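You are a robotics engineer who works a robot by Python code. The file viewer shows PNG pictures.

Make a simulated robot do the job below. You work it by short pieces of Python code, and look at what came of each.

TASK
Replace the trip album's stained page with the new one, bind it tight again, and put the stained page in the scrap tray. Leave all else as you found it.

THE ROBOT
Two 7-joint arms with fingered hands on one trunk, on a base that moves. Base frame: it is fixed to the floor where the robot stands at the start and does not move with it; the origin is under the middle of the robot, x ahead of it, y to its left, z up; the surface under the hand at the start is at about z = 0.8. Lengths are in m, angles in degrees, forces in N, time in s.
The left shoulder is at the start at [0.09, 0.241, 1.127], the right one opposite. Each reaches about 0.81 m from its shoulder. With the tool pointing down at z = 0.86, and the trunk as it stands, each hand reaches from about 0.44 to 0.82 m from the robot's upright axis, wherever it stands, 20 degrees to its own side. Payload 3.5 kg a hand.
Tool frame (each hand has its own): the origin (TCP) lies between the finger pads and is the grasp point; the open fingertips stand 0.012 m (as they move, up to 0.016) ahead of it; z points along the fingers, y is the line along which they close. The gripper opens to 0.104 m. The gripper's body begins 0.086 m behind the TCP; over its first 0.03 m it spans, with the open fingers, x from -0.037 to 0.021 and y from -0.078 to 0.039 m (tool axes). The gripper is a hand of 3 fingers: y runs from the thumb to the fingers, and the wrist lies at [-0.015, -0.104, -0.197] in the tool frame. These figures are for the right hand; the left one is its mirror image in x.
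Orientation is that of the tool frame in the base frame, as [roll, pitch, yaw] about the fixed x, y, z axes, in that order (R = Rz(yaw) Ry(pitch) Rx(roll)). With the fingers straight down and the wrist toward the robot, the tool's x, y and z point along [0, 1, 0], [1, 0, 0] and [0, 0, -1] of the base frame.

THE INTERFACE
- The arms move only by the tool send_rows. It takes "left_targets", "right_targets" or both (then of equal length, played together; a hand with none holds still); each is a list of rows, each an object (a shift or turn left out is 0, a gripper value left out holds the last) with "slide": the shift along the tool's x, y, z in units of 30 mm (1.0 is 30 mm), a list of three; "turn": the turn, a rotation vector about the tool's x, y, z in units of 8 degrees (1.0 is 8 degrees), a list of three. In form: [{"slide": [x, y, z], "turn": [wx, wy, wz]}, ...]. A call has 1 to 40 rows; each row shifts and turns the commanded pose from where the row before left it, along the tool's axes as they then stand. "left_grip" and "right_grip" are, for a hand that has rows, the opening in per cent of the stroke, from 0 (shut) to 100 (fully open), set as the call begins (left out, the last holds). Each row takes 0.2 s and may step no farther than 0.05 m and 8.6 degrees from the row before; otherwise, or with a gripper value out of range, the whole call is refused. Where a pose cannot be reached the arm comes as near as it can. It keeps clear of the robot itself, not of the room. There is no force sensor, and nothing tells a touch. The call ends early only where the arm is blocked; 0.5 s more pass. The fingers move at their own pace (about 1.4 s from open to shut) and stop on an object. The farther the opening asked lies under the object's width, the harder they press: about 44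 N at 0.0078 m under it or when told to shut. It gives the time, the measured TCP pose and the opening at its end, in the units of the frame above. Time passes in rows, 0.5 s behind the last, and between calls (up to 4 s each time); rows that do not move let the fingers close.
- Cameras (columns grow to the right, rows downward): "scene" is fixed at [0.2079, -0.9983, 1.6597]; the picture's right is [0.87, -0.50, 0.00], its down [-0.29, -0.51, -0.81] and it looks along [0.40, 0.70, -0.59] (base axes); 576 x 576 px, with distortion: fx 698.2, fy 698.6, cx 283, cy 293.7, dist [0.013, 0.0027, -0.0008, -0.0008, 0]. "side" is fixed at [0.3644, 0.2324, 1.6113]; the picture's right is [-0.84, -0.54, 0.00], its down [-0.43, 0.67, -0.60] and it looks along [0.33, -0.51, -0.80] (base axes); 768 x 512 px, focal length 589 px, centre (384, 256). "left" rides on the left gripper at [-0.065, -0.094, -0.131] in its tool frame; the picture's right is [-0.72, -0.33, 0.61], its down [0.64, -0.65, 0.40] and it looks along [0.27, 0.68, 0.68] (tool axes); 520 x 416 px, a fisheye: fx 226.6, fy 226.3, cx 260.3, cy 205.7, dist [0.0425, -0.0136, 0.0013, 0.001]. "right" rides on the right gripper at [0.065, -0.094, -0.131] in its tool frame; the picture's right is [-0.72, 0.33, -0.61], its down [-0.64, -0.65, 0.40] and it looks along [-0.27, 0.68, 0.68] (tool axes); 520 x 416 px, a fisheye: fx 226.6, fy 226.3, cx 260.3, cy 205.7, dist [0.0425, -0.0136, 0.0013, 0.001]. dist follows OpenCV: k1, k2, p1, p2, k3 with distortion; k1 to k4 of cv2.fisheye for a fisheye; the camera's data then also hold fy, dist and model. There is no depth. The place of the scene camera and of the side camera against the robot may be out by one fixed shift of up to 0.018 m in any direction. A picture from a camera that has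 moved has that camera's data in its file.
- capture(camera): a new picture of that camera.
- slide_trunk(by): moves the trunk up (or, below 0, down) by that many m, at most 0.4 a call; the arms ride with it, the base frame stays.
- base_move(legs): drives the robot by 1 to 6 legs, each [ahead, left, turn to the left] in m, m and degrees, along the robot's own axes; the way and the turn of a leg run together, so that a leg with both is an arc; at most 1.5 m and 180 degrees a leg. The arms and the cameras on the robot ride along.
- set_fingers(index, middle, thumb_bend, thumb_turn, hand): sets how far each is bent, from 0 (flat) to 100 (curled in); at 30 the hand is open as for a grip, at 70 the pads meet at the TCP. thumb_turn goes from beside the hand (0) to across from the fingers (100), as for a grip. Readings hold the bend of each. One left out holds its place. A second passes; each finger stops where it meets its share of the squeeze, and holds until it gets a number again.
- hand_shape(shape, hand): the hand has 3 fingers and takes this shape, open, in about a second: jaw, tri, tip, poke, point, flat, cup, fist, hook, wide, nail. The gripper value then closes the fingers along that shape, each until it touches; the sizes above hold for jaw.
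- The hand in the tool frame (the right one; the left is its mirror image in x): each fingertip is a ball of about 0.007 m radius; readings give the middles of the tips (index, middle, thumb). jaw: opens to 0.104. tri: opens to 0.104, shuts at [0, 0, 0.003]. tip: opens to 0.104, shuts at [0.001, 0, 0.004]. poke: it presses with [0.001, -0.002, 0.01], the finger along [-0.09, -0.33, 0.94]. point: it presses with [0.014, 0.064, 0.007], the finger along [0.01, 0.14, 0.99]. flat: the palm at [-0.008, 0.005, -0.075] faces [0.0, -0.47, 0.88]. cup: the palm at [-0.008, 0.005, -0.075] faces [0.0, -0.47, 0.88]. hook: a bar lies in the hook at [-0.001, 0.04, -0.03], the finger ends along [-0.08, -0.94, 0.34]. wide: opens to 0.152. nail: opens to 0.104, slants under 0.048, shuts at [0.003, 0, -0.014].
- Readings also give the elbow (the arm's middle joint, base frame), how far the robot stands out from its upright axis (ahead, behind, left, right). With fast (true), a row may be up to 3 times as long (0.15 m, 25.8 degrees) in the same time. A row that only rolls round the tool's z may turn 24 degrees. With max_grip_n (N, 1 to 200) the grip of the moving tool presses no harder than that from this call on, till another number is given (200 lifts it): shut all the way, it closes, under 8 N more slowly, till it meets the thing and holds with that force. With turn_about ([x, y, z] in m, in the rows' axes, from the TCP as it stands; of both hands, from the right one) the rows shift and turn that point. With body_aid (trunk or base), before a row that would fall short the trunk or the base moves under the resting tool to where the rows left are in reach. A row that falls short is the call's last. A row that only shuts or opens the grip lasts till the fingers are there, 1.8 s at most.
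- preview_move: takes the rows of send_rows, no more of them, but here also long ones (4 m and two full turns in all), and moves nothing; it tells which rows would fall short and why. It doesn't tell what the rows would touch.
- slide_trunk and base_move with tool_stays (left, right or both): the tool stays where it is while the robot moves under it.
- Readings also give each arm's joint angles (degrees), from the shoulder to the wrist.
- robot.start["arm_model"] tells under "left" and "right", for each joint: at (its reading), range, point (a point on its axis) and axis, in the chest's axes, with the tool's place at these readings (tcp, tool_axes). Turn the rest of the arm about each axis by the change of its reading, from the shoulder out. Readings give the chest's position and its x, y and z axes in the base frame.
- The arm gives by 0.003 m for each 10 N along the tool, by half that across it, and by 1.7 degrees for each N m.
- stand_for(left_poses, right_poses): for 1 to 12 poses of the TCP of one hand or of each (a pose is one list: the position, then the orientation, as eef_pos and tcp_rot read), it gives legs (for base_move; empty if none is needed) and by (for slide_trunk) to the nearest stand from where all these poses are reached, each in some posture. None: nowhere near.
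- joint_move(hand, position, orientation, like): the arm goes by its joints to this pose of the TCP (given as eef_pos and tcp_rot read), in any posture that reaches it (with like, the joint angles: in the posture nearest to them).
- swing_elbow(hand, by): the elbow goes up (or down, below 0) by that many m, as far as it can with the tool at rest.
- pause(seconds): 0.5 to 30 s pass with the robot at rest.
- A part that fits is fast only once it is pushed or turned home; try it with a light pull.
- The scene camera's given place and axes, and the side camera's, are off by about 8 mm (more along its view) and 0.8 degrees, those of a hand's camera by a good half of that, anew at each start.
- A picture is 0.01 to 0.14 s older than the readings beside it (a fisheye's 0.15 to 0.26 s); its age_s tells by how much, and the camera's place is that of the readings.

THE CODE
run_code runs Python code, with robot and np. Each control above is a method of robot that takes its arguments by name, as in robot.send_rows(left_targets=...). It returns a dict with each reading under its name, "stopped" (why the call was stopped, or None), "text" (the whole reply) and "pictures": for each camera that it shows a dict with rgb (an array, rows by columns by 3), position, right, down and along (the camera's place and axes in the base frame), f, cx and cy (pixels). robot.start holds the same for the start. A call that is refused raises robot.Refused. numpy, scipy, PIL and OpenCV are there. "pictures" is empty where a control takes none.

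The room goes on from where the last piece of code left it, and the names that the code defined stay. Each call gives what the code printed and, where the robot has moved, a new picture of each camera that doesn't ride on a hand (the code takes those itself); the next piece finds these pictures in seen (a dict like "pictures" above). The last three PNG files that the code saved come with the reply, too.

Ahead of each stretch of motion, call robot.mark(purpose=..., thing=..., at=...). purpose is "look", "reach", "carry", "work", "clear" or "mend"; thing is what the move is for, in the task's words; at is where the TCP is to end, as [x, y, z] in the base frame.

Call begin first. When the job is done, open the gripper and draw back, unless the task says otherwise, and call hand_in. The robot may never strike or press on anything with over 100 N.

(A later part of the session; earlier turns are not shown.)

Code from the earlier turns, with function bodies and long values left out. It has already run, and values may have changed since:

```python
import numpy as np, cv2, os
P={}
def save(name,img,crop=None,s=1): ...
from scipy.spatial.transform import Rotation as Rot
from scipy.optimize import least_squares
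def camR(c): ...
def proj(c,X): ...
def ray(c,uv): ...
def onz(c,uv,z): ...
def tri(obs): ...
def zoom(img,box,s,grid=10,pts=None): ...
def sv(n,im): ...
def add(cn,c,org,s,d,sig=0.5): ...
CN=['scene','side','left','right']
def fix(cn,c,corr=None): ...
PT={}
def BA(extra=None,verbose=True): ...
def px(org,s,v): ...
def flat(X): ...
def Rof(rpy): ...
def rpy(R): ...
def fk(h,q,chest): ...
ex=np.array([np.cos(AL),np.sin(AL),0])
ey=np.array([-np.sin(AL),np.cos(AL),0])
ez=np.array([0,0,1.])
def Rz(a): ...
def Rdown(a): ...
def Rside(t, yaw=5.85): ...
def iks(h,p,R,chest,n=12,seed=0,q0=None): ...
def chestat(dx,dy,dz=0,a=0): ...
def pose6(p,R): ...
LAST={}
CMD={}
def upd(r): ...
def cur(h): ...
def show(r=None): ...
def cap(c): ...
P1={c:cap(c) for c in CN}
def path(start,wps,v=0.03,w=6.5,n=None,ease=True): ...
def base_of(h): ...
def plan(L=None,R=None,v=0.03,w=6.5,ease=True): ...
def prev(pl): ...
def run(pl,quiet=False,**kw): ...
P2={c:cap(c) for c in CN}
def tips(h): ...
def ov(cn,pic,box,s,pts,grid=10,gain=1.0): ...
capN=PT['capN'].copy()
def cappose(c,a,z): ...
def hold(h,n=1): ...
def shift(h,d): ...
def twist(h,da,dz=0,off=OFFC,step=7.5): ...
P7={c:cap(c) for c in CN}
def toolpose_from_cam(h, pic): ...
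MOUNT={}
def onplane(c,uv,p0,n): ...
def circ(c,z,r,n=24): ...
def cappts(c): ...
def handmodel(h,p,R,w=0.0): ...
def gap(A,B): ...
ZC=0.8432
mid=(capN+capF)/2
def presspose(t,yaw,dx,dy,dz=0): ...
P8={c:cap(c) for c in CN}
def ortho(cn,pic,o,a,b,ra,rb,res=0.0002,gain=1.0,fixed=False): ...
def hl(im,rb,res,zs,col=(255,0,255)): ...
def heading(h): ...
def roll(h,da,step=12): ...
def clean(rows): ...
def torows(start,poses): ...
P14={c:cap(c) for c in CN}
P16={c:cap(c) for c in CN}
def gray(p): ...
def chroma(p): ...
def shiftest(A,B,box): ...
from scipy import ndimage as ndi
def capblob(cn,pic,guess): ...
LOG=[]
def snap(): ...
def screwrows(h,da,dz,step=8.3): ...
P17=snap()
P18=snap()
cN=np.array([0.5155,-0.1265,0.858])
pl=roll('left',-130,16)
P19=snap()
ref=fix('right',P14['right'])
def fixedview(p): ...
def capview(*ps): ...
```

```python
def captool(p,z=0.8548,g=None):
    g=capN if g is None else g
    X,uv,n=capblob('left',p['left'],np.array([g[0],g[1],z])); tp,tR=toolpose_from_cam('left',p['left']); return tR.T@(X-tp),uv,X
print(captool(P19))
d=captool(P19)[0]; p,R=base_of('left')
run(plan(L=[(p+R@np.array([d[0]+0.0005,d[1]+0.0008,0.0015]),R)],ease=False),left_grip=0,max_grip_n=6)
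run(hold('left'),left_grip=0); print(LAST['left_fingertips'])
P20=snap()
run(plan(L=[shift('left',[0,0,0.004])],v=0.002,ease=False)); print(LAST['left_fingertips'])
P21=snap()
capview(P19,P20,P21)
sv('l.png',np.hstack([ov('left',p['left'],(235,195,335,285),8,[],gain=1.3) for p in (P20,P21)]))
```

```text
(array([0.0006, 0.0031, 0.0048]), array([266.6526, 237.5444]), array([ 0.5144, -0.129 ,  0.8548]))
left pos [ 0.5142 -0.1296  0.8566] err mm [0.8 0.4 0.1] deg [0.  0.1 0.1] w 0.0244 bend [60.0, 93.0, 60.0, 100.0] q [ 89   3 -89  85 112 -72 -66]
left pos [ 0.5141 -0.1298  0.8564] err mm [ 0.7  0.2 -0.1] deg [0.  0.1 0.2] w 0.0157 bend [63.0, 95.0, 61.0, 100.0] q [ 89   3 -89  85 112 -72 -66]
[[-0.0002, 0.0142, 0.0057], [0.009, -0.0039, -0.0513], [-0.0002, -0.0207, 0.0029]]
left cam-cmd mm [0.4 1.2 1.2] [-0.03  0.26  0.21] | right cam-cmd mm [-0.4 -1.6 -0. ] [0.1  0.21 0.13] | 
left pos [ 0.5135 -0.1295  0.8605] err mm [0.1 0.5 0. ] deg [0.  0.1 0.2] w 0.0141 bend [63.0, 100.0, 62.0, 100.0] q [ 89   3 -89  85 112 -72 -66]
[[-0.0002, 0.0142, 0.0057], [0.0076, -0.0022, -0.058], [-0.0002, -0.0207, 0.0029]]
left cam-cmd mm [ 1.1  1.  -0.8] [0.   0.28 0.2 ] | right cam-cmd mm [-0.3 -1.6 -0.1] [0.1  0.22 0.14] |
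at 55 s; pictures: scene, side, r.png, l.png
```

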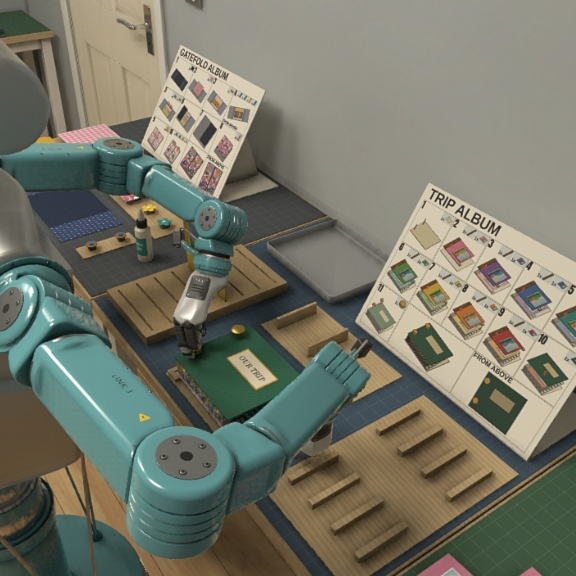

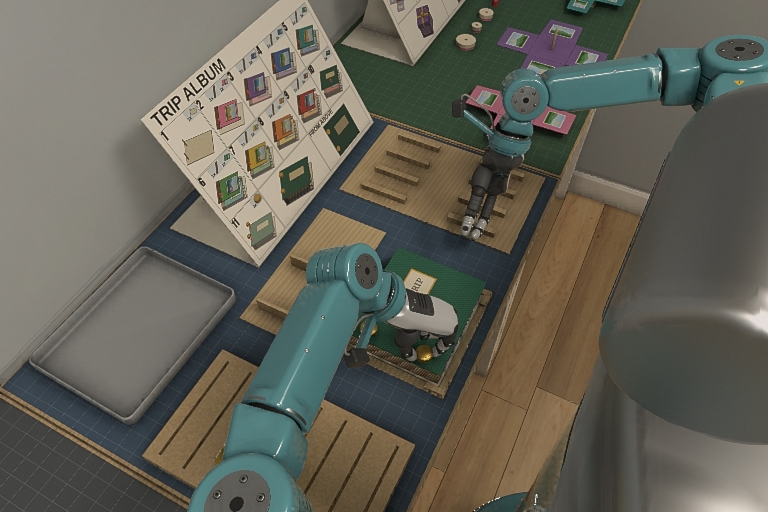

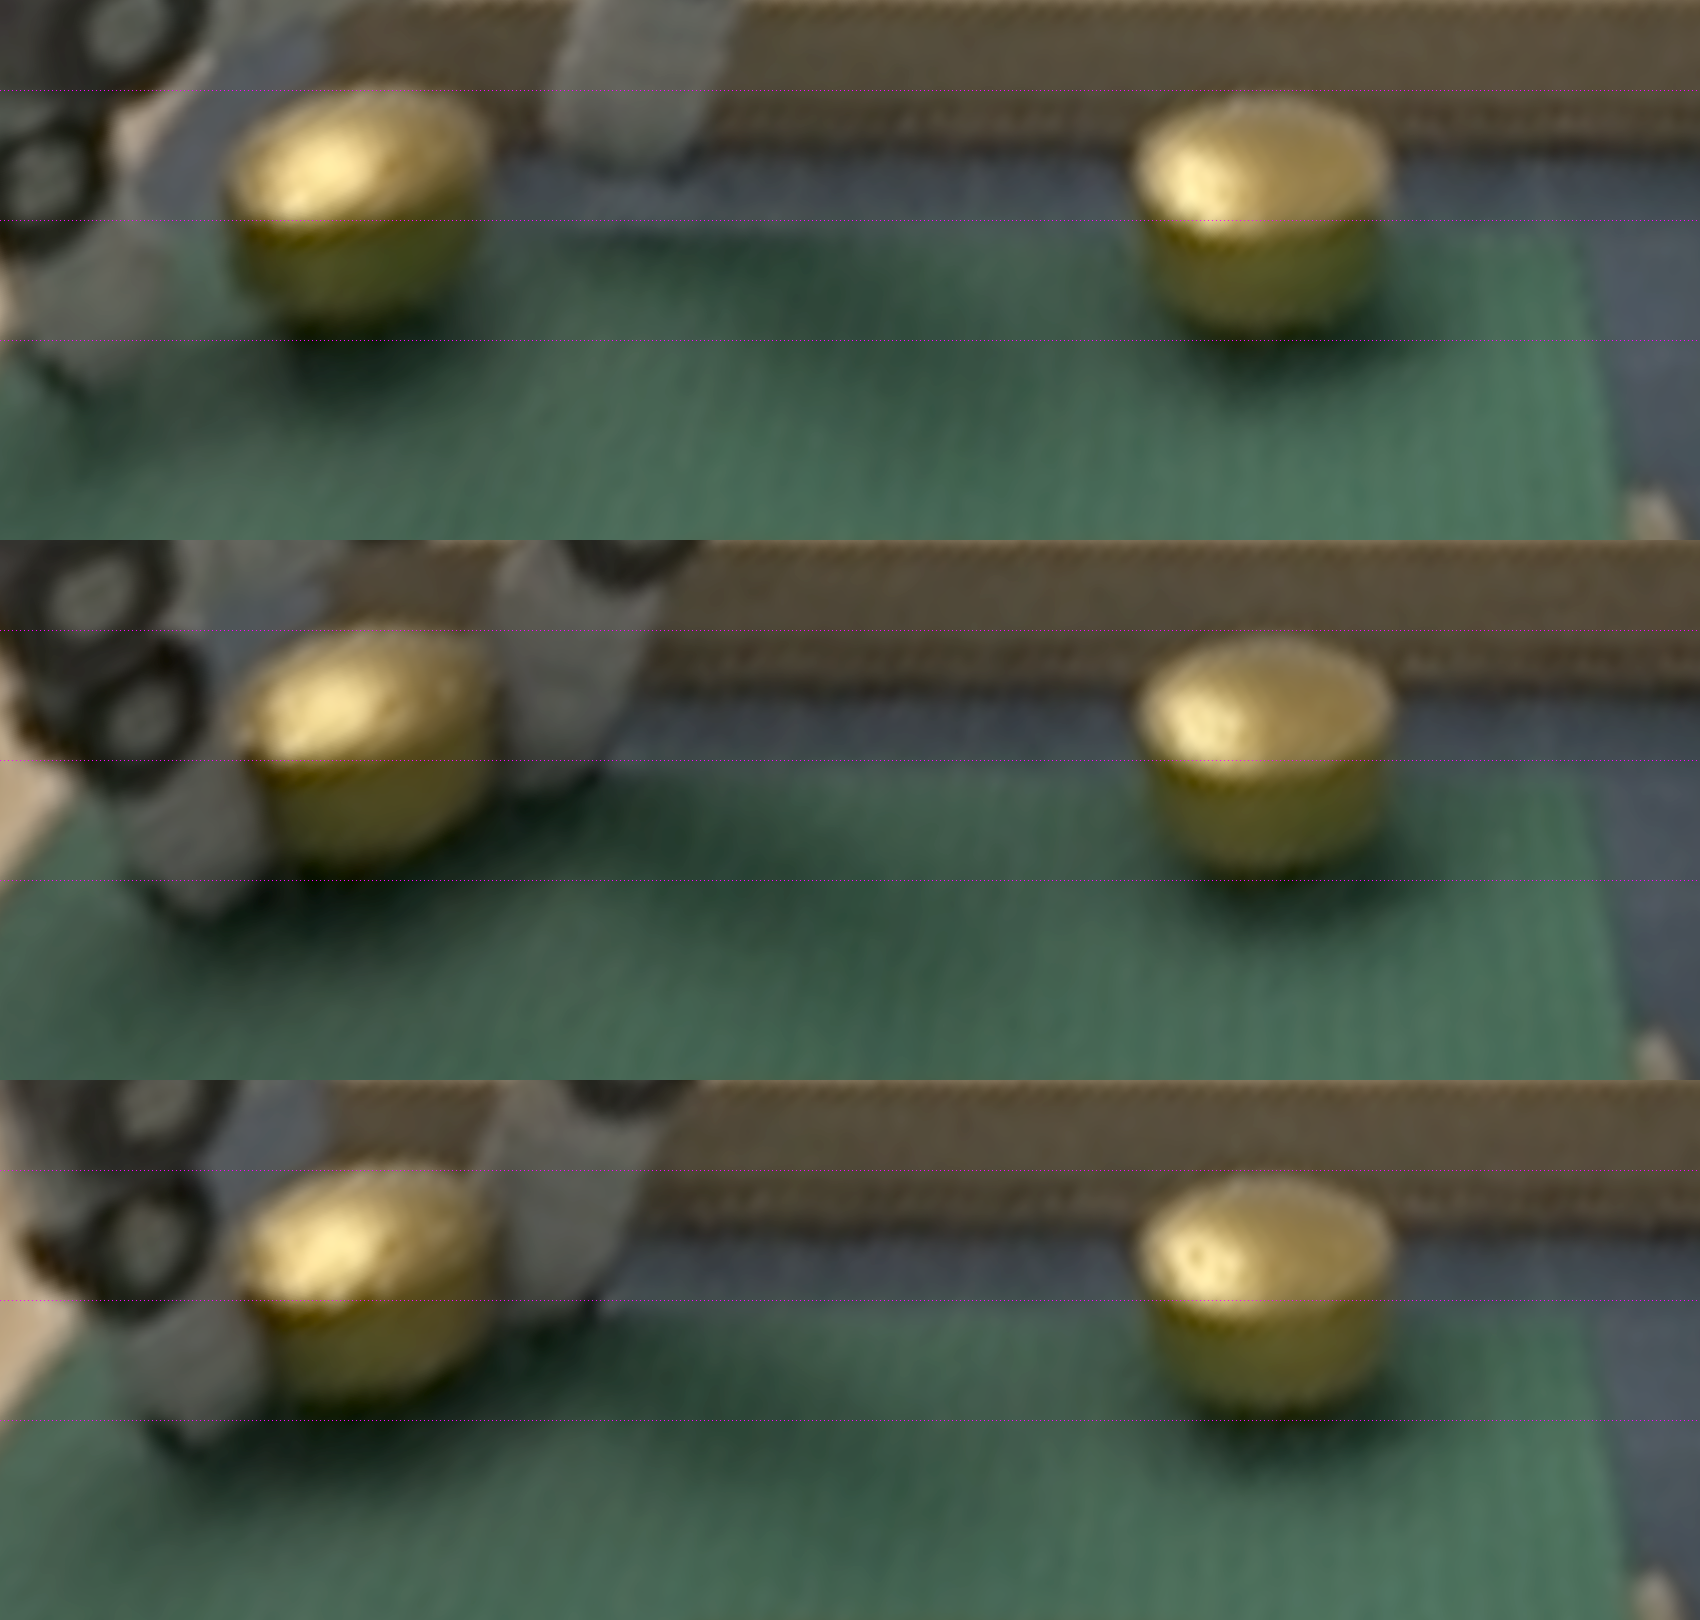

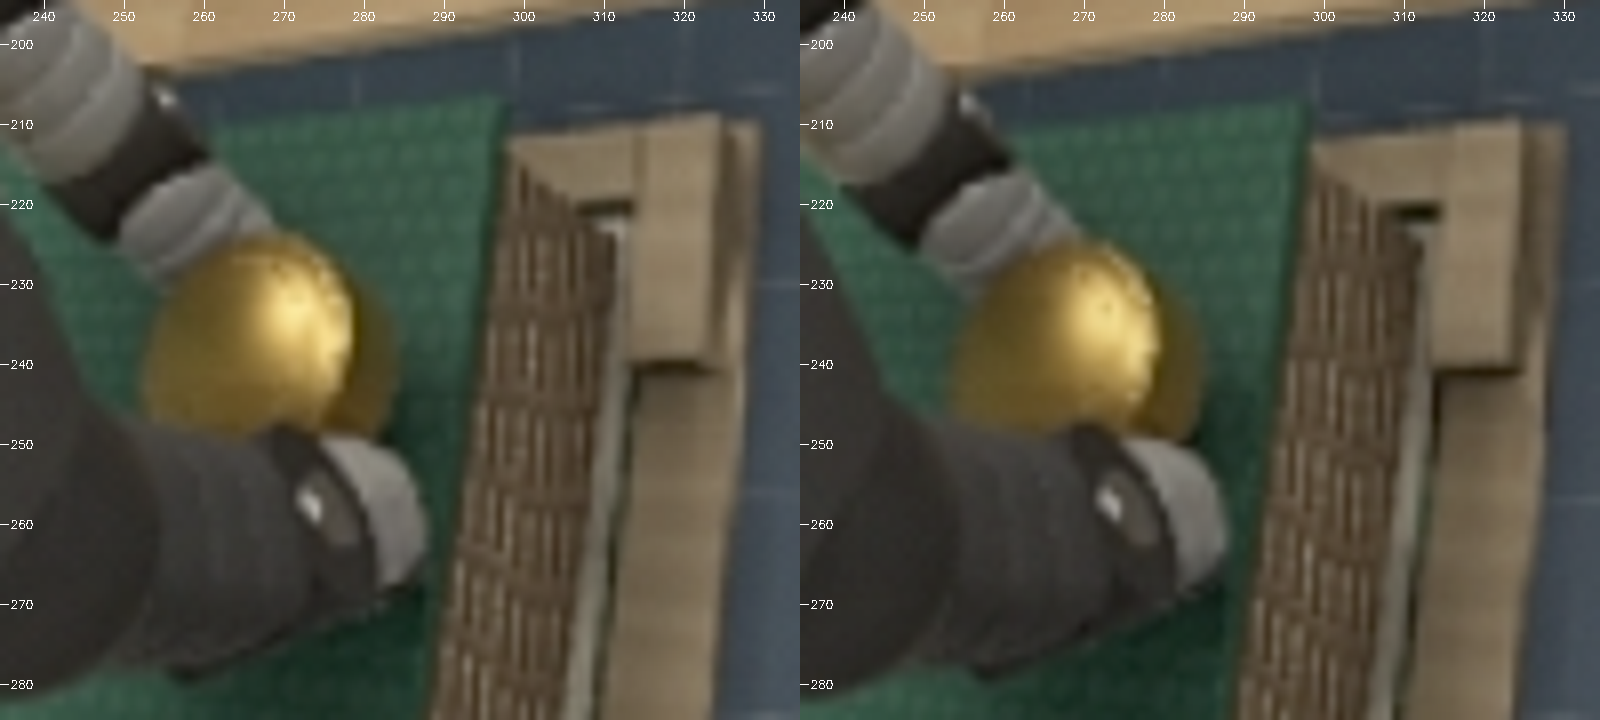

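```python
r=robot.capture(camera='left'); print(r['clock'],r['left_eef_pos'],r['pictures']['left']['age_s'],P21['left']['age_s'],P21['right']['age_s'],LAST['clock'])
P22=snap()
capview(P20,P21,P22)
sv('l.png',np.hstack([ov('left',p['left'],(235,195,335,285),8,[],gain=1.3) for p in (P21,P22)]))
```

```text
Traceback (most recent call last):
  File "code37", line 2, in <module>
    r=robot.capture(camera='left'); print(r['clock'],r['left_eef_pos'],r['pictures']['left']['age_s'],P21['left']['age_s'],P21['right']['age_s'],LAST['clock'])
                                          ~^^^^^^^^^
KeyError: 'clock'
at 55 s; pictures: none, as the robot has not moved
```

```python
print(r.keys(), r['text'][:300], r['pictures']['left']['age_s'],P21['left']['age_s'],P21['right']['age_s'],LAST['clock'])
P22=snap()
capview(P20,P21,P22)
sv('l.png',np.hstack([ov('left',p['left'],(235,195,335,285),8,[],gain=1.3) for p in (P21,P22)]))
```

```text
dict_keys(['stopped', 'text', 'taken', 'pictures']) taken 0.204 0.204 0.234 55.0
left cam-cmd mm [ 1.1  1.  -0.8] [0.   0.28 0.2 ] | right cam-cmd mm [-0.3 -1.6 -0.1] [0.1  0.22 0.14] |
at 55 s; pictures: r.png, l.png
```

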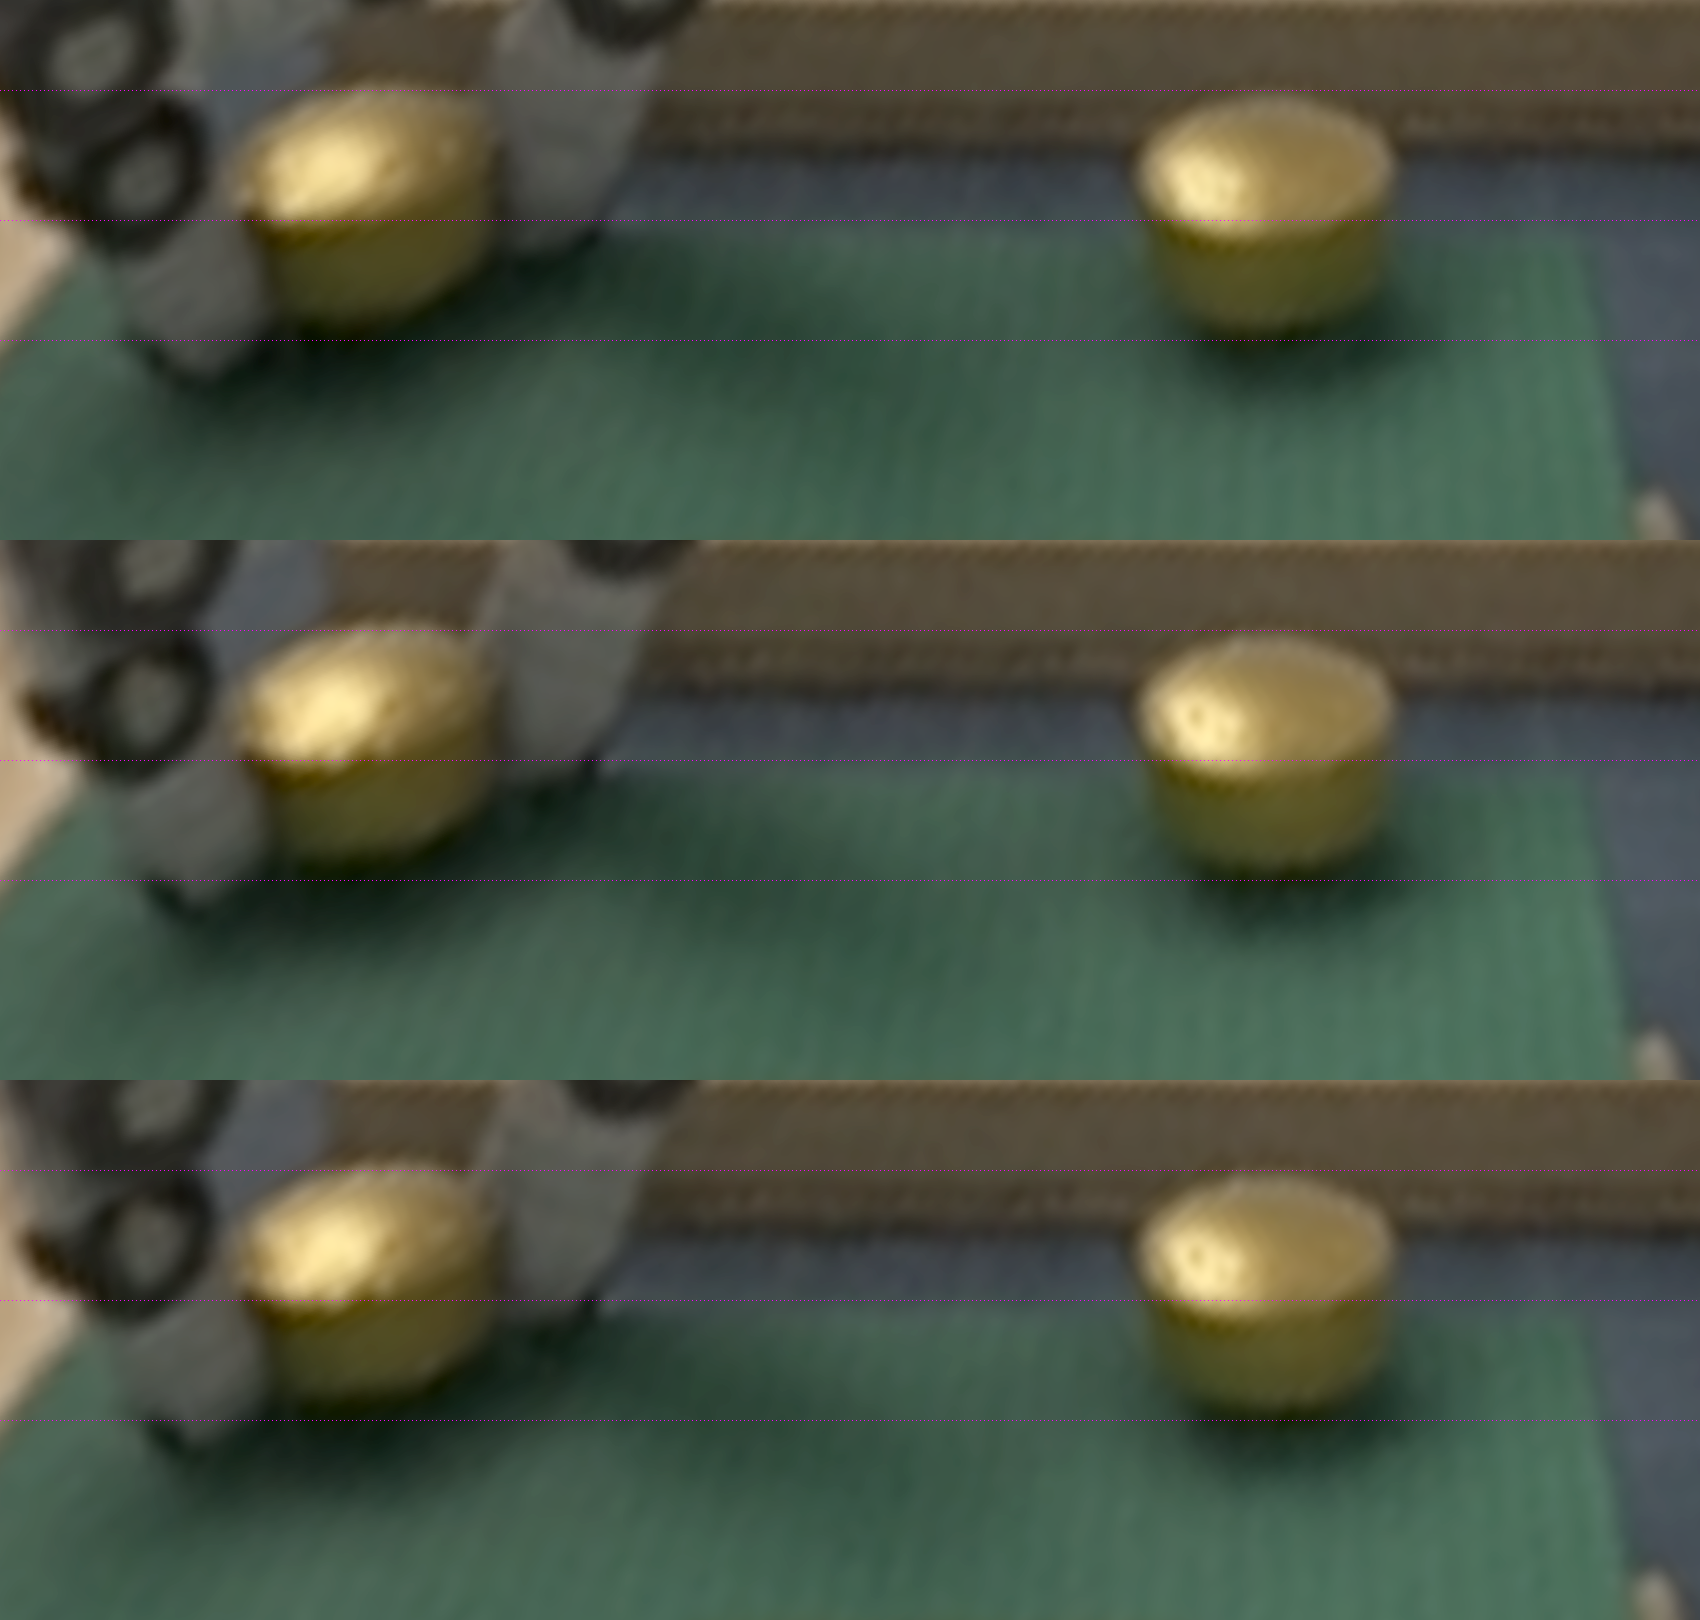

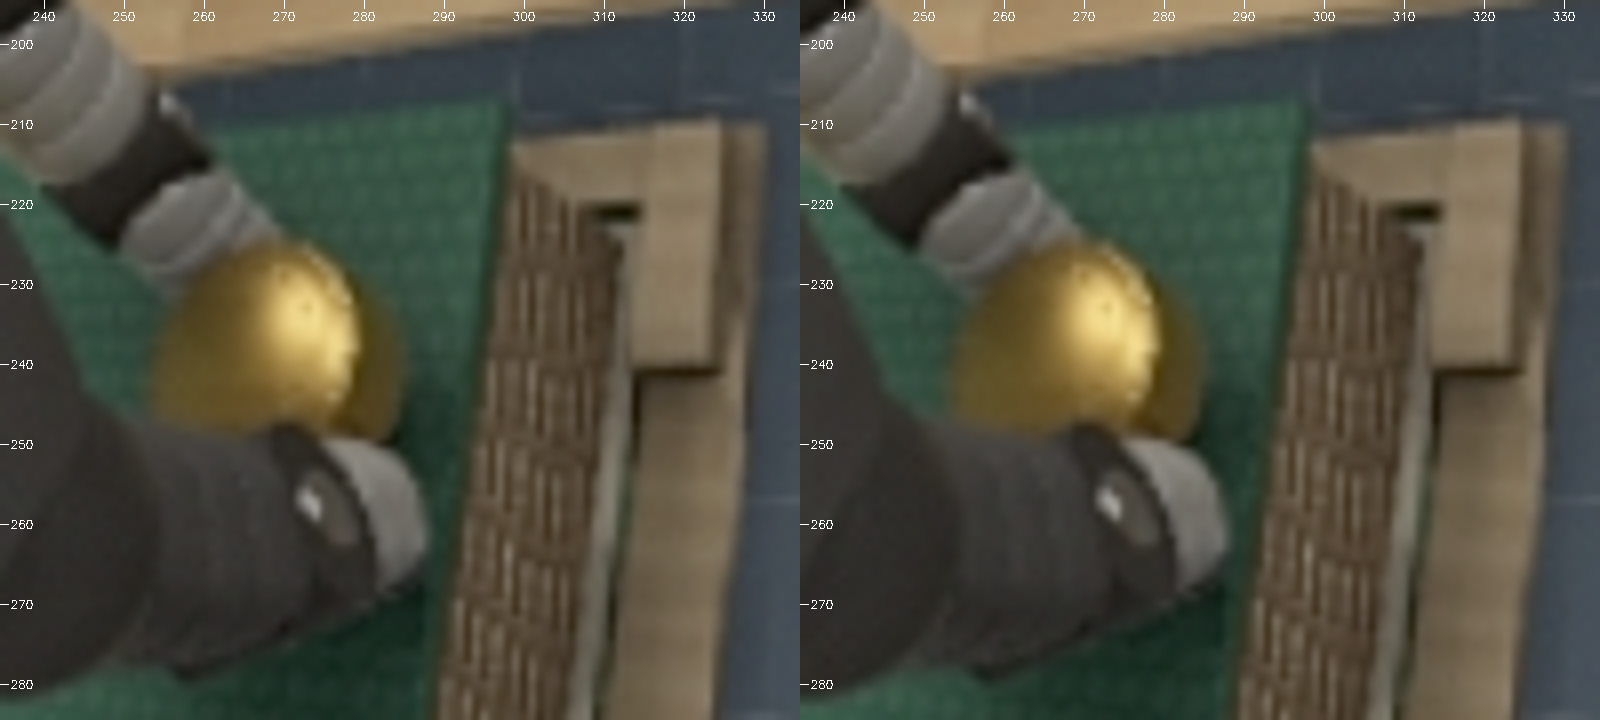

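```python
upd(robot.pause(seconds=0.5)); print(LAST['left_eef_pos'],LAST['left_width'],LAST['left_fingertips'])
P22=snap()
capview(P20,P21,P22)
sv('l.png',np.hstack([ov('left',p['left'],(235,195,335,285),8,[],gain=1.3) for p in (P21,P22)]))
```

```text
[0.5136, -0.1295, 0.8606] 0.014 [[-0.0002, 0.0142, 0.0057], [0.0081, -0.002, -0.0578], [-0.0002, -0.0207, 0.0029]]
left cam-cmd mm [ 1.1  1.1 -0.7] [-0.01  0.28  0.21] | right cam-cmd mm [-0.3 -1.7 -0.1] [0.1  0.23 0.13] |
at 56 s; pictures: scene, side, r.png, l.png
```

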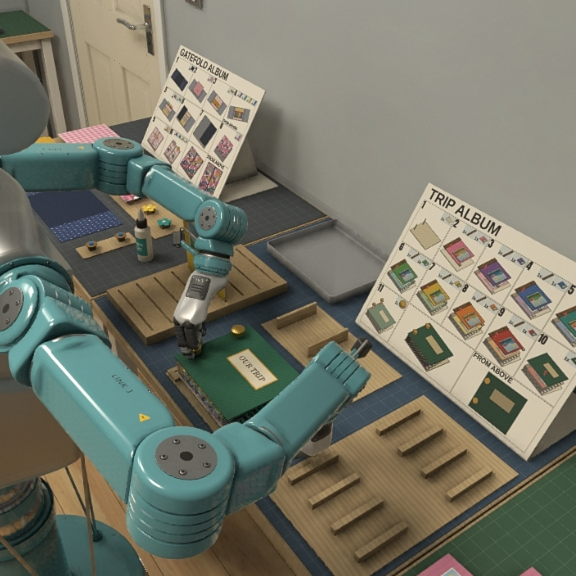

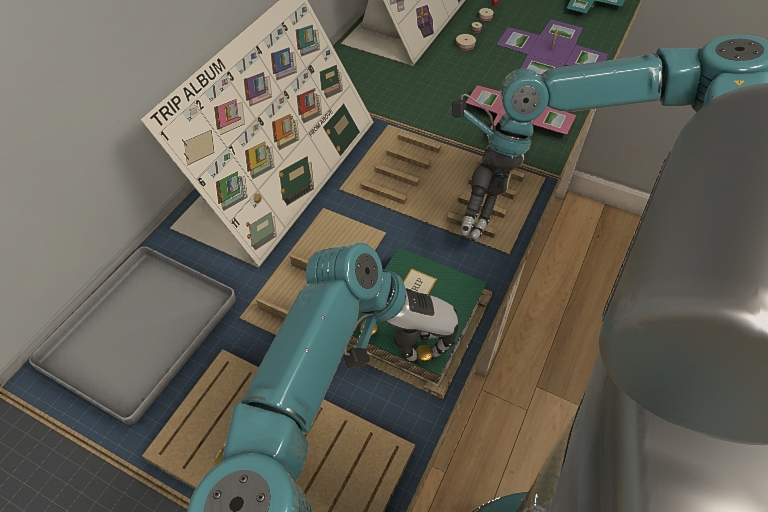

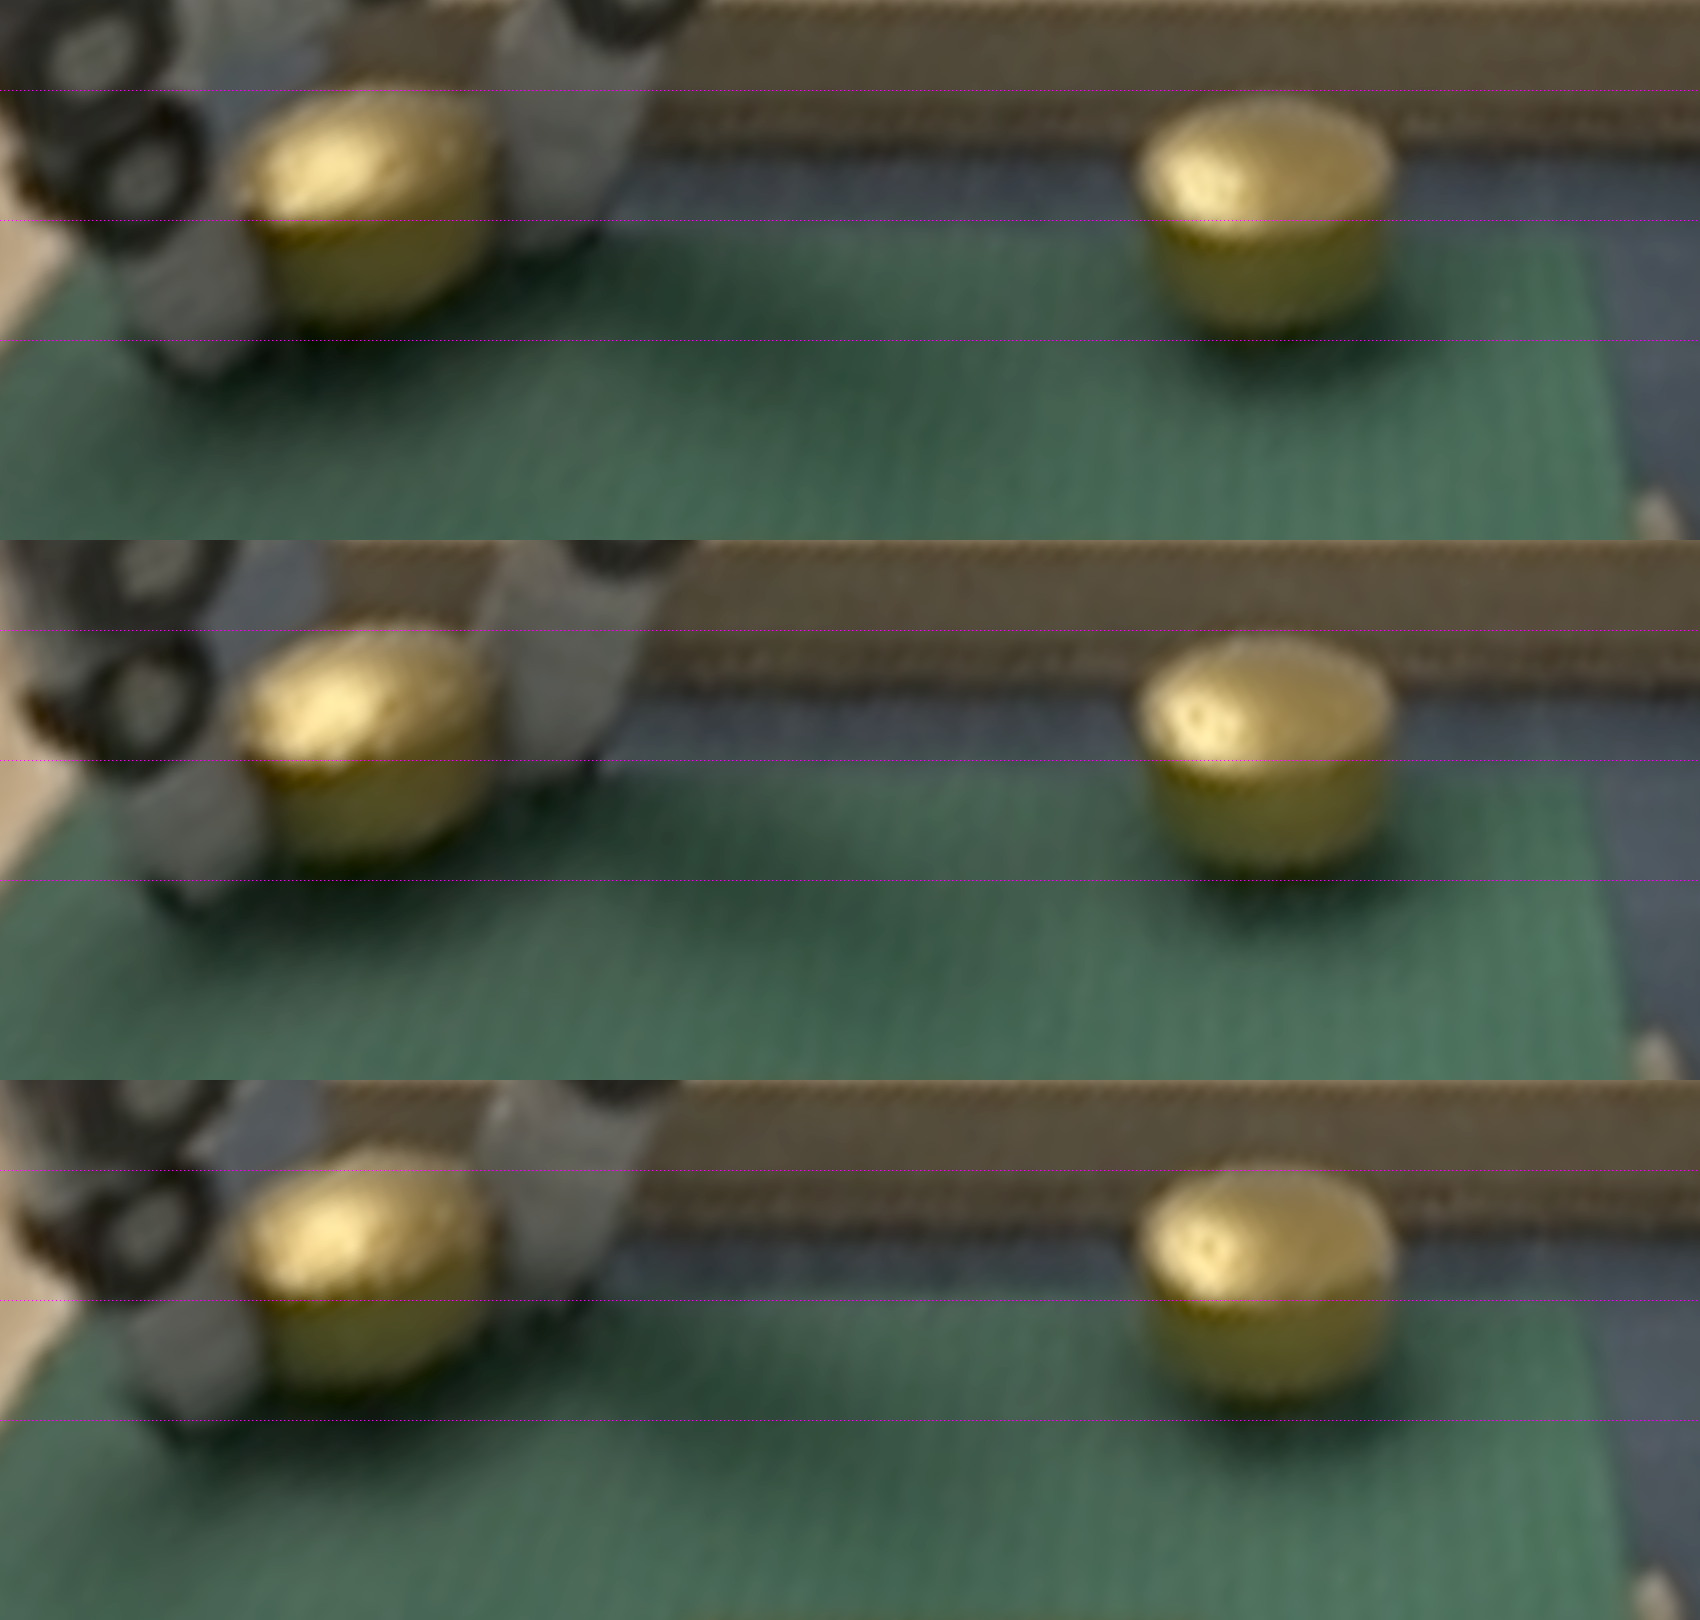

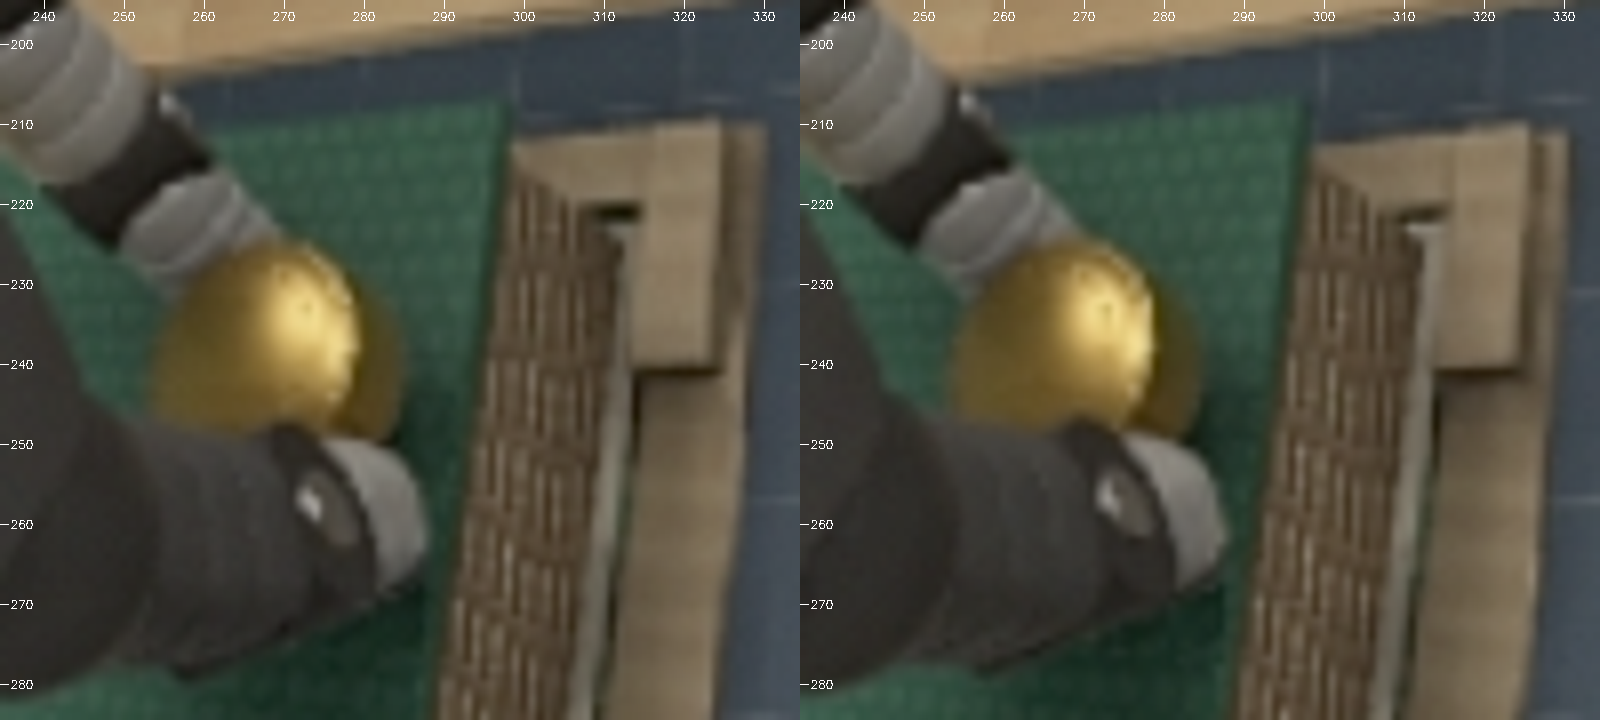

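```python
from scipy.ndimage import map_coordinates
def samp(c,F,X):
    uv=proj(c,X); return map_coordinates(F,[uv[:,1],uv[:,0]],order=3,mode='nearest')
def edgept(c,F,X0,d,half=0.004,sign=-1):
    t=np.linspace(-half,half,81); v=samp(c,F,X0+t[:,None]*d)
    g=np.gradient(ndi.gaussian_filter1d(v,3))*sign; i=np.argmax(g[5:-5])+5
    w=np.clip(g-0.4*g[i],0,None); lo=max(i-15,0); w[:lo]=0; w[i+16:]=0
    return X0+d*(w@t/w.sum()),g[i]
def RG(p): a=p['rgb'].astype(float); return a[...,0]-a[...,1]
def GR(p): a=p['rgb'].astype(float); return a[...,1]-0.5*a[...,0]-0.5*a[...,2]
def rimfit(cn,pic,g,z=0.858,span=75):
    c=fix(cn,pic); F=RG(pic); g=np.array([g[0],g[1],z]); v=g-c['position']; a0=np.arctan2(v[1],v[0])
    for it in range(3):
        pts=[]
        for a in a0+np.radians(np.linspace(-span,span,31)):
            d=np.array([np.cos(a),np.sin(a),0]); pts.append(edgept(c,F,g+0.0127*d,d,0.0035)[0])
        pts=np.array(pts); s=least_squares(lambda q:np.linalg.norm(pts[:,:2]-q,axis=1)-0.0127,g[:2],loss='soft_l1',f_scale=0.0002); g[:2]=s.x
    return g,np.std(s.fun),v/-v[2]
def covercorner(cn,pic):
    c=fix(cn,pic); F=GR(pic); A=PT['cA'].copy(); A[2]=ZC
    for it in range(2):
        e1=np.array([edgept(c,F,A+t*ex,ey)[0] for t in np.linspace(0.003,0.02,10)]); e2=np.array([edgept(c,F,A-t*ey,-ex)[0] for t in np.linspace(0.003,0.02,10)])
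        A=A+ey*np.median((e1-A)@ey)+ex*np.median((e2-A)@ex)
    return A
for nm,p in(('P2',P2),('P7',P7),('P8',P8),('P14',P14),('P16',P16),('P19',P19)):
    g,sd,v=rimfit('left',p['left'],capN); A=covercorner('left',p['left'])
    print(nm,'cap-corner mm',np.round([(g-A)@ex*1000,(g-A)@ey*1000],2),'sd',round(sd*1000,2),'parallax',np.round([v@ex,v@ey],2))
```

```text
P2 cap-corner mm [ 33.11 -14.49] sd 0.18 parallax [-0.14 -0.64]
P7 cap-corner mm [ 33.08 -15.22] sd 0.21 parallax [ 0.24 -0.85]
P8 cap-corner mm [ 32.89 -14.67] sd 0.23 parallax [-0.01 -0.89]
P14 cap-corner mm [ 32.12 -16.49] sd 0.26 parallax [-0.7  -0.56]
P16 cap-corner mm [ 33.14 -16.86] sd 0.16 parallax [-0.33 -0.83]
P19 cap-corner mm [ 32.91 -17.6 ] sd 0.45 parallax [-0.33 -0.83]
at 56 s; pictures: none, as the robot has not moved
```

```python
ims=[]
for nm,p in(('P2',P2),('P7',P7),('P8',P8),('P14',P14),('P16',P16),('P19',P19)):
    g,sd,v=rimfit('left',p['left'],capN); A=covercorner('left',p['left'])
    im=ortho('left',p['left'],A,ex,ey,(-0.006,0.05),(-0.05,0.008),0.0001,1.6).copy()
    im[80,::4]=(255,0,255); im[::4,60]=(255,0,255); cv2.putText(im,nm,(5,570),0,1,(255,255,255),2); ims.append(im)
sv('l.png',np.vstack([np.hstack(ims[:3]),np.hstack(ims[3:])]))
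```

```text
at 56 s; pictures: l.png
```

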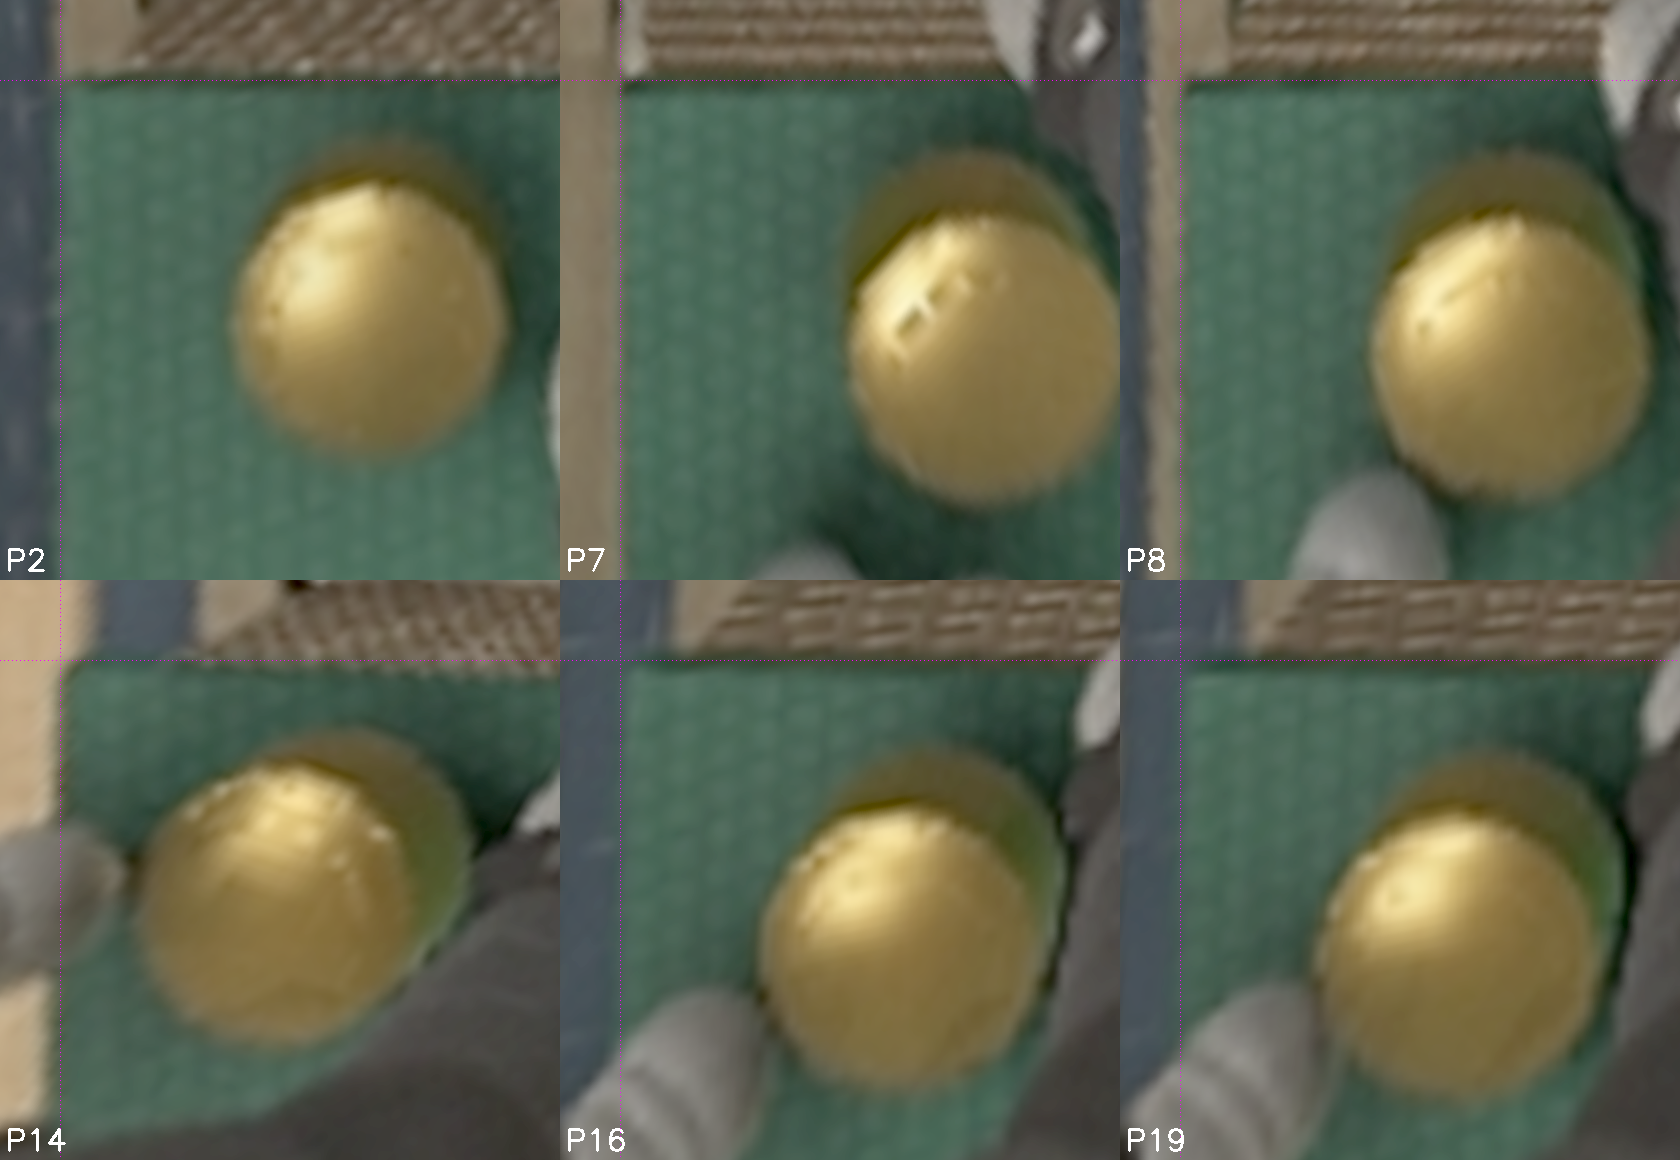

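```python
def J(c,X): 
    u=proj(c,X)[0]; return np.stack([proj(c,X+d*0.001)[0]-u for d in(ex,ey,ez)],1)
D=fix('side',P['side'])
def redm(p): a=p['rgb'].astype(np.float32); return a[...,0]-a[...,1]*0.6-a[...,2]*0.4
for a,b,nm in((P16,P19,'16-19'),(P14,P16,'14-16'),(P14,P19,'14-19')):
  for fn in(gray,chroma,redm):
    sr=shiftest(fn(a['right']),fn(b['right']),(146,337,164,354)); ss=shiftest(fn(a['side']),fn(b['side']),(414,344,434,364))
    M=np.vstack([J(ref,capN),J(D,capN)]); x=np.linalg.lstsq(M,np.r_[sr,ss],rcond=None)
    print(nm,fn.__name__,sr,ss,'mm',np.round(x[0],2),np.round(x[1],3))
for fn in(gray,chroma,redm):
    print('side start->19 capN',shiftest(fn(P1['side']),fn(P19['side']),(414,344,434,364)),'cD',shiftest(fn(P1['side']),fn(P19['side']),(470,272,490,290)))
print(J(D,capN))
sv('s.png',np.hstack([zoom(p['side']['rgb'],(405,335,450,390),10,10) for p in (P1,P14,P16,P19)]))
```

```text
16-19 gray [0.89 0.29] [ 0.93 -0.36] mm [-1.03 -1.03  0.24] [0.002]
16-19 chroma [1.11 0.29] [ 1.05 -0.36] mm [-1.23 -1.18  0.15] [0.01]
16-19 redm [0.94 0.34] [ 1.03 -0.35] mm [-1.15 -1.05  0.28] [0.]
14-16 gray [0.03 0.54] [ 0.52 -0.04] mm [-0.55  0.03  0.72] [0.046]
14-16 chroma [-0.16  0.12] [ 0.12 -0.12] mm [ 0.02 -0.05  0.31] [0.022]
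14-16 redm [-0.11  0.43] [ 0.19 -0.07] mm [-0.21  0.13  0.64] [0.009]
14-19 gray [0.93 0.85] [ 1.49 -0.43] mm [-1.61 -1.04  1.  ] [0.035]
14-19 chroma [0.95 0.41] [ 1.18 -0.49] mm [-1.21 -1.24  0.47] [0.003]
14-19 redm [0.83 0.78] [ 1.23 -0.43] mm [-1.36 -0.93  0.94] [0.008]
side start->19 capN [ 0.17 -0.12] cD [0.03 0.03]
side start->19 capN [ 0.68 -0.63] cD [0.03 0.26]
side start->19 capN [ 0.62 -0.42] cD [0.06 0.11]
[[-0.6299 -0.2885  0.0429]
 [-0.2835  0.5528 -0.3282]]
at 56 s; pictures: s.png
```

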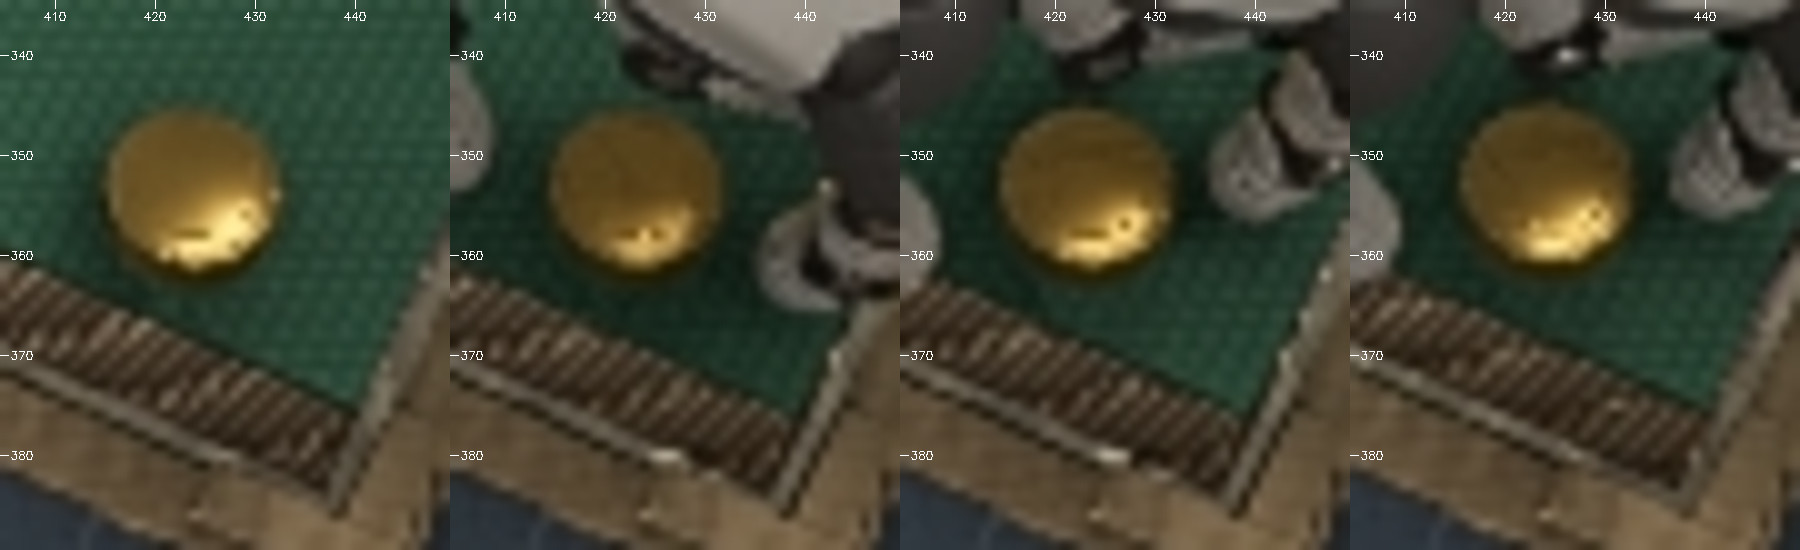

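```python
c=fix('left',P16['left']); print(J(c,capN))
boxes=dict(cap=(250,222,284,252),covertex=(272,211,291,224),corner=(288,203,300,213),covertex2=(280,244,290,256),stack=(294,240,304,285),backedge=(302,245,313,285),jig=(314,205,332,243),jig2=(316,245,330,285),mat=(330,215,375,285))
for fn in(gray,redm):
    A,B=fn(P16['left']),fn(P19['left']); print({k:shiftest(A,B,b).tolist() for k,b in boxes.items()})
sv('l.png',np.hstack([zoom(p['left']['rgb'],(150,150,400,416),3,20) for p in (P16,P19)]))
```

```text
[[-0.2059  0.9803 -0.7304]
 [ 1.1781 -0.0244 -0.3651]]
{'cap': [-0.65, -0.97], 'covertex': [-0.37, -0.78], 'corner': [-0.3, -0.25], 'covertex2': [-0.55, -1.04], 'stack': [0.09, -3.39], 'backedge': [0.11, -3.53], 'jig': [0.67, 0.21], 'jig2': [-0.49, 8.67], 'mat': [0.92, 0.63]}
{'cap': [-0.55, -0.98], 'covertex': [0.4, -0.19], 'corner': [-0.26, -0.32], 'covertex2': [-0.1, -2.25], 'stack': [0.41, -2.81], 'backedge': [0.21, -3.47], 'jig': [0.72, 0.1], 'jig2': [-0.21, 7.15], 'mat': [0.28, 0.66]}
at 56 s; pictures: l.png
```

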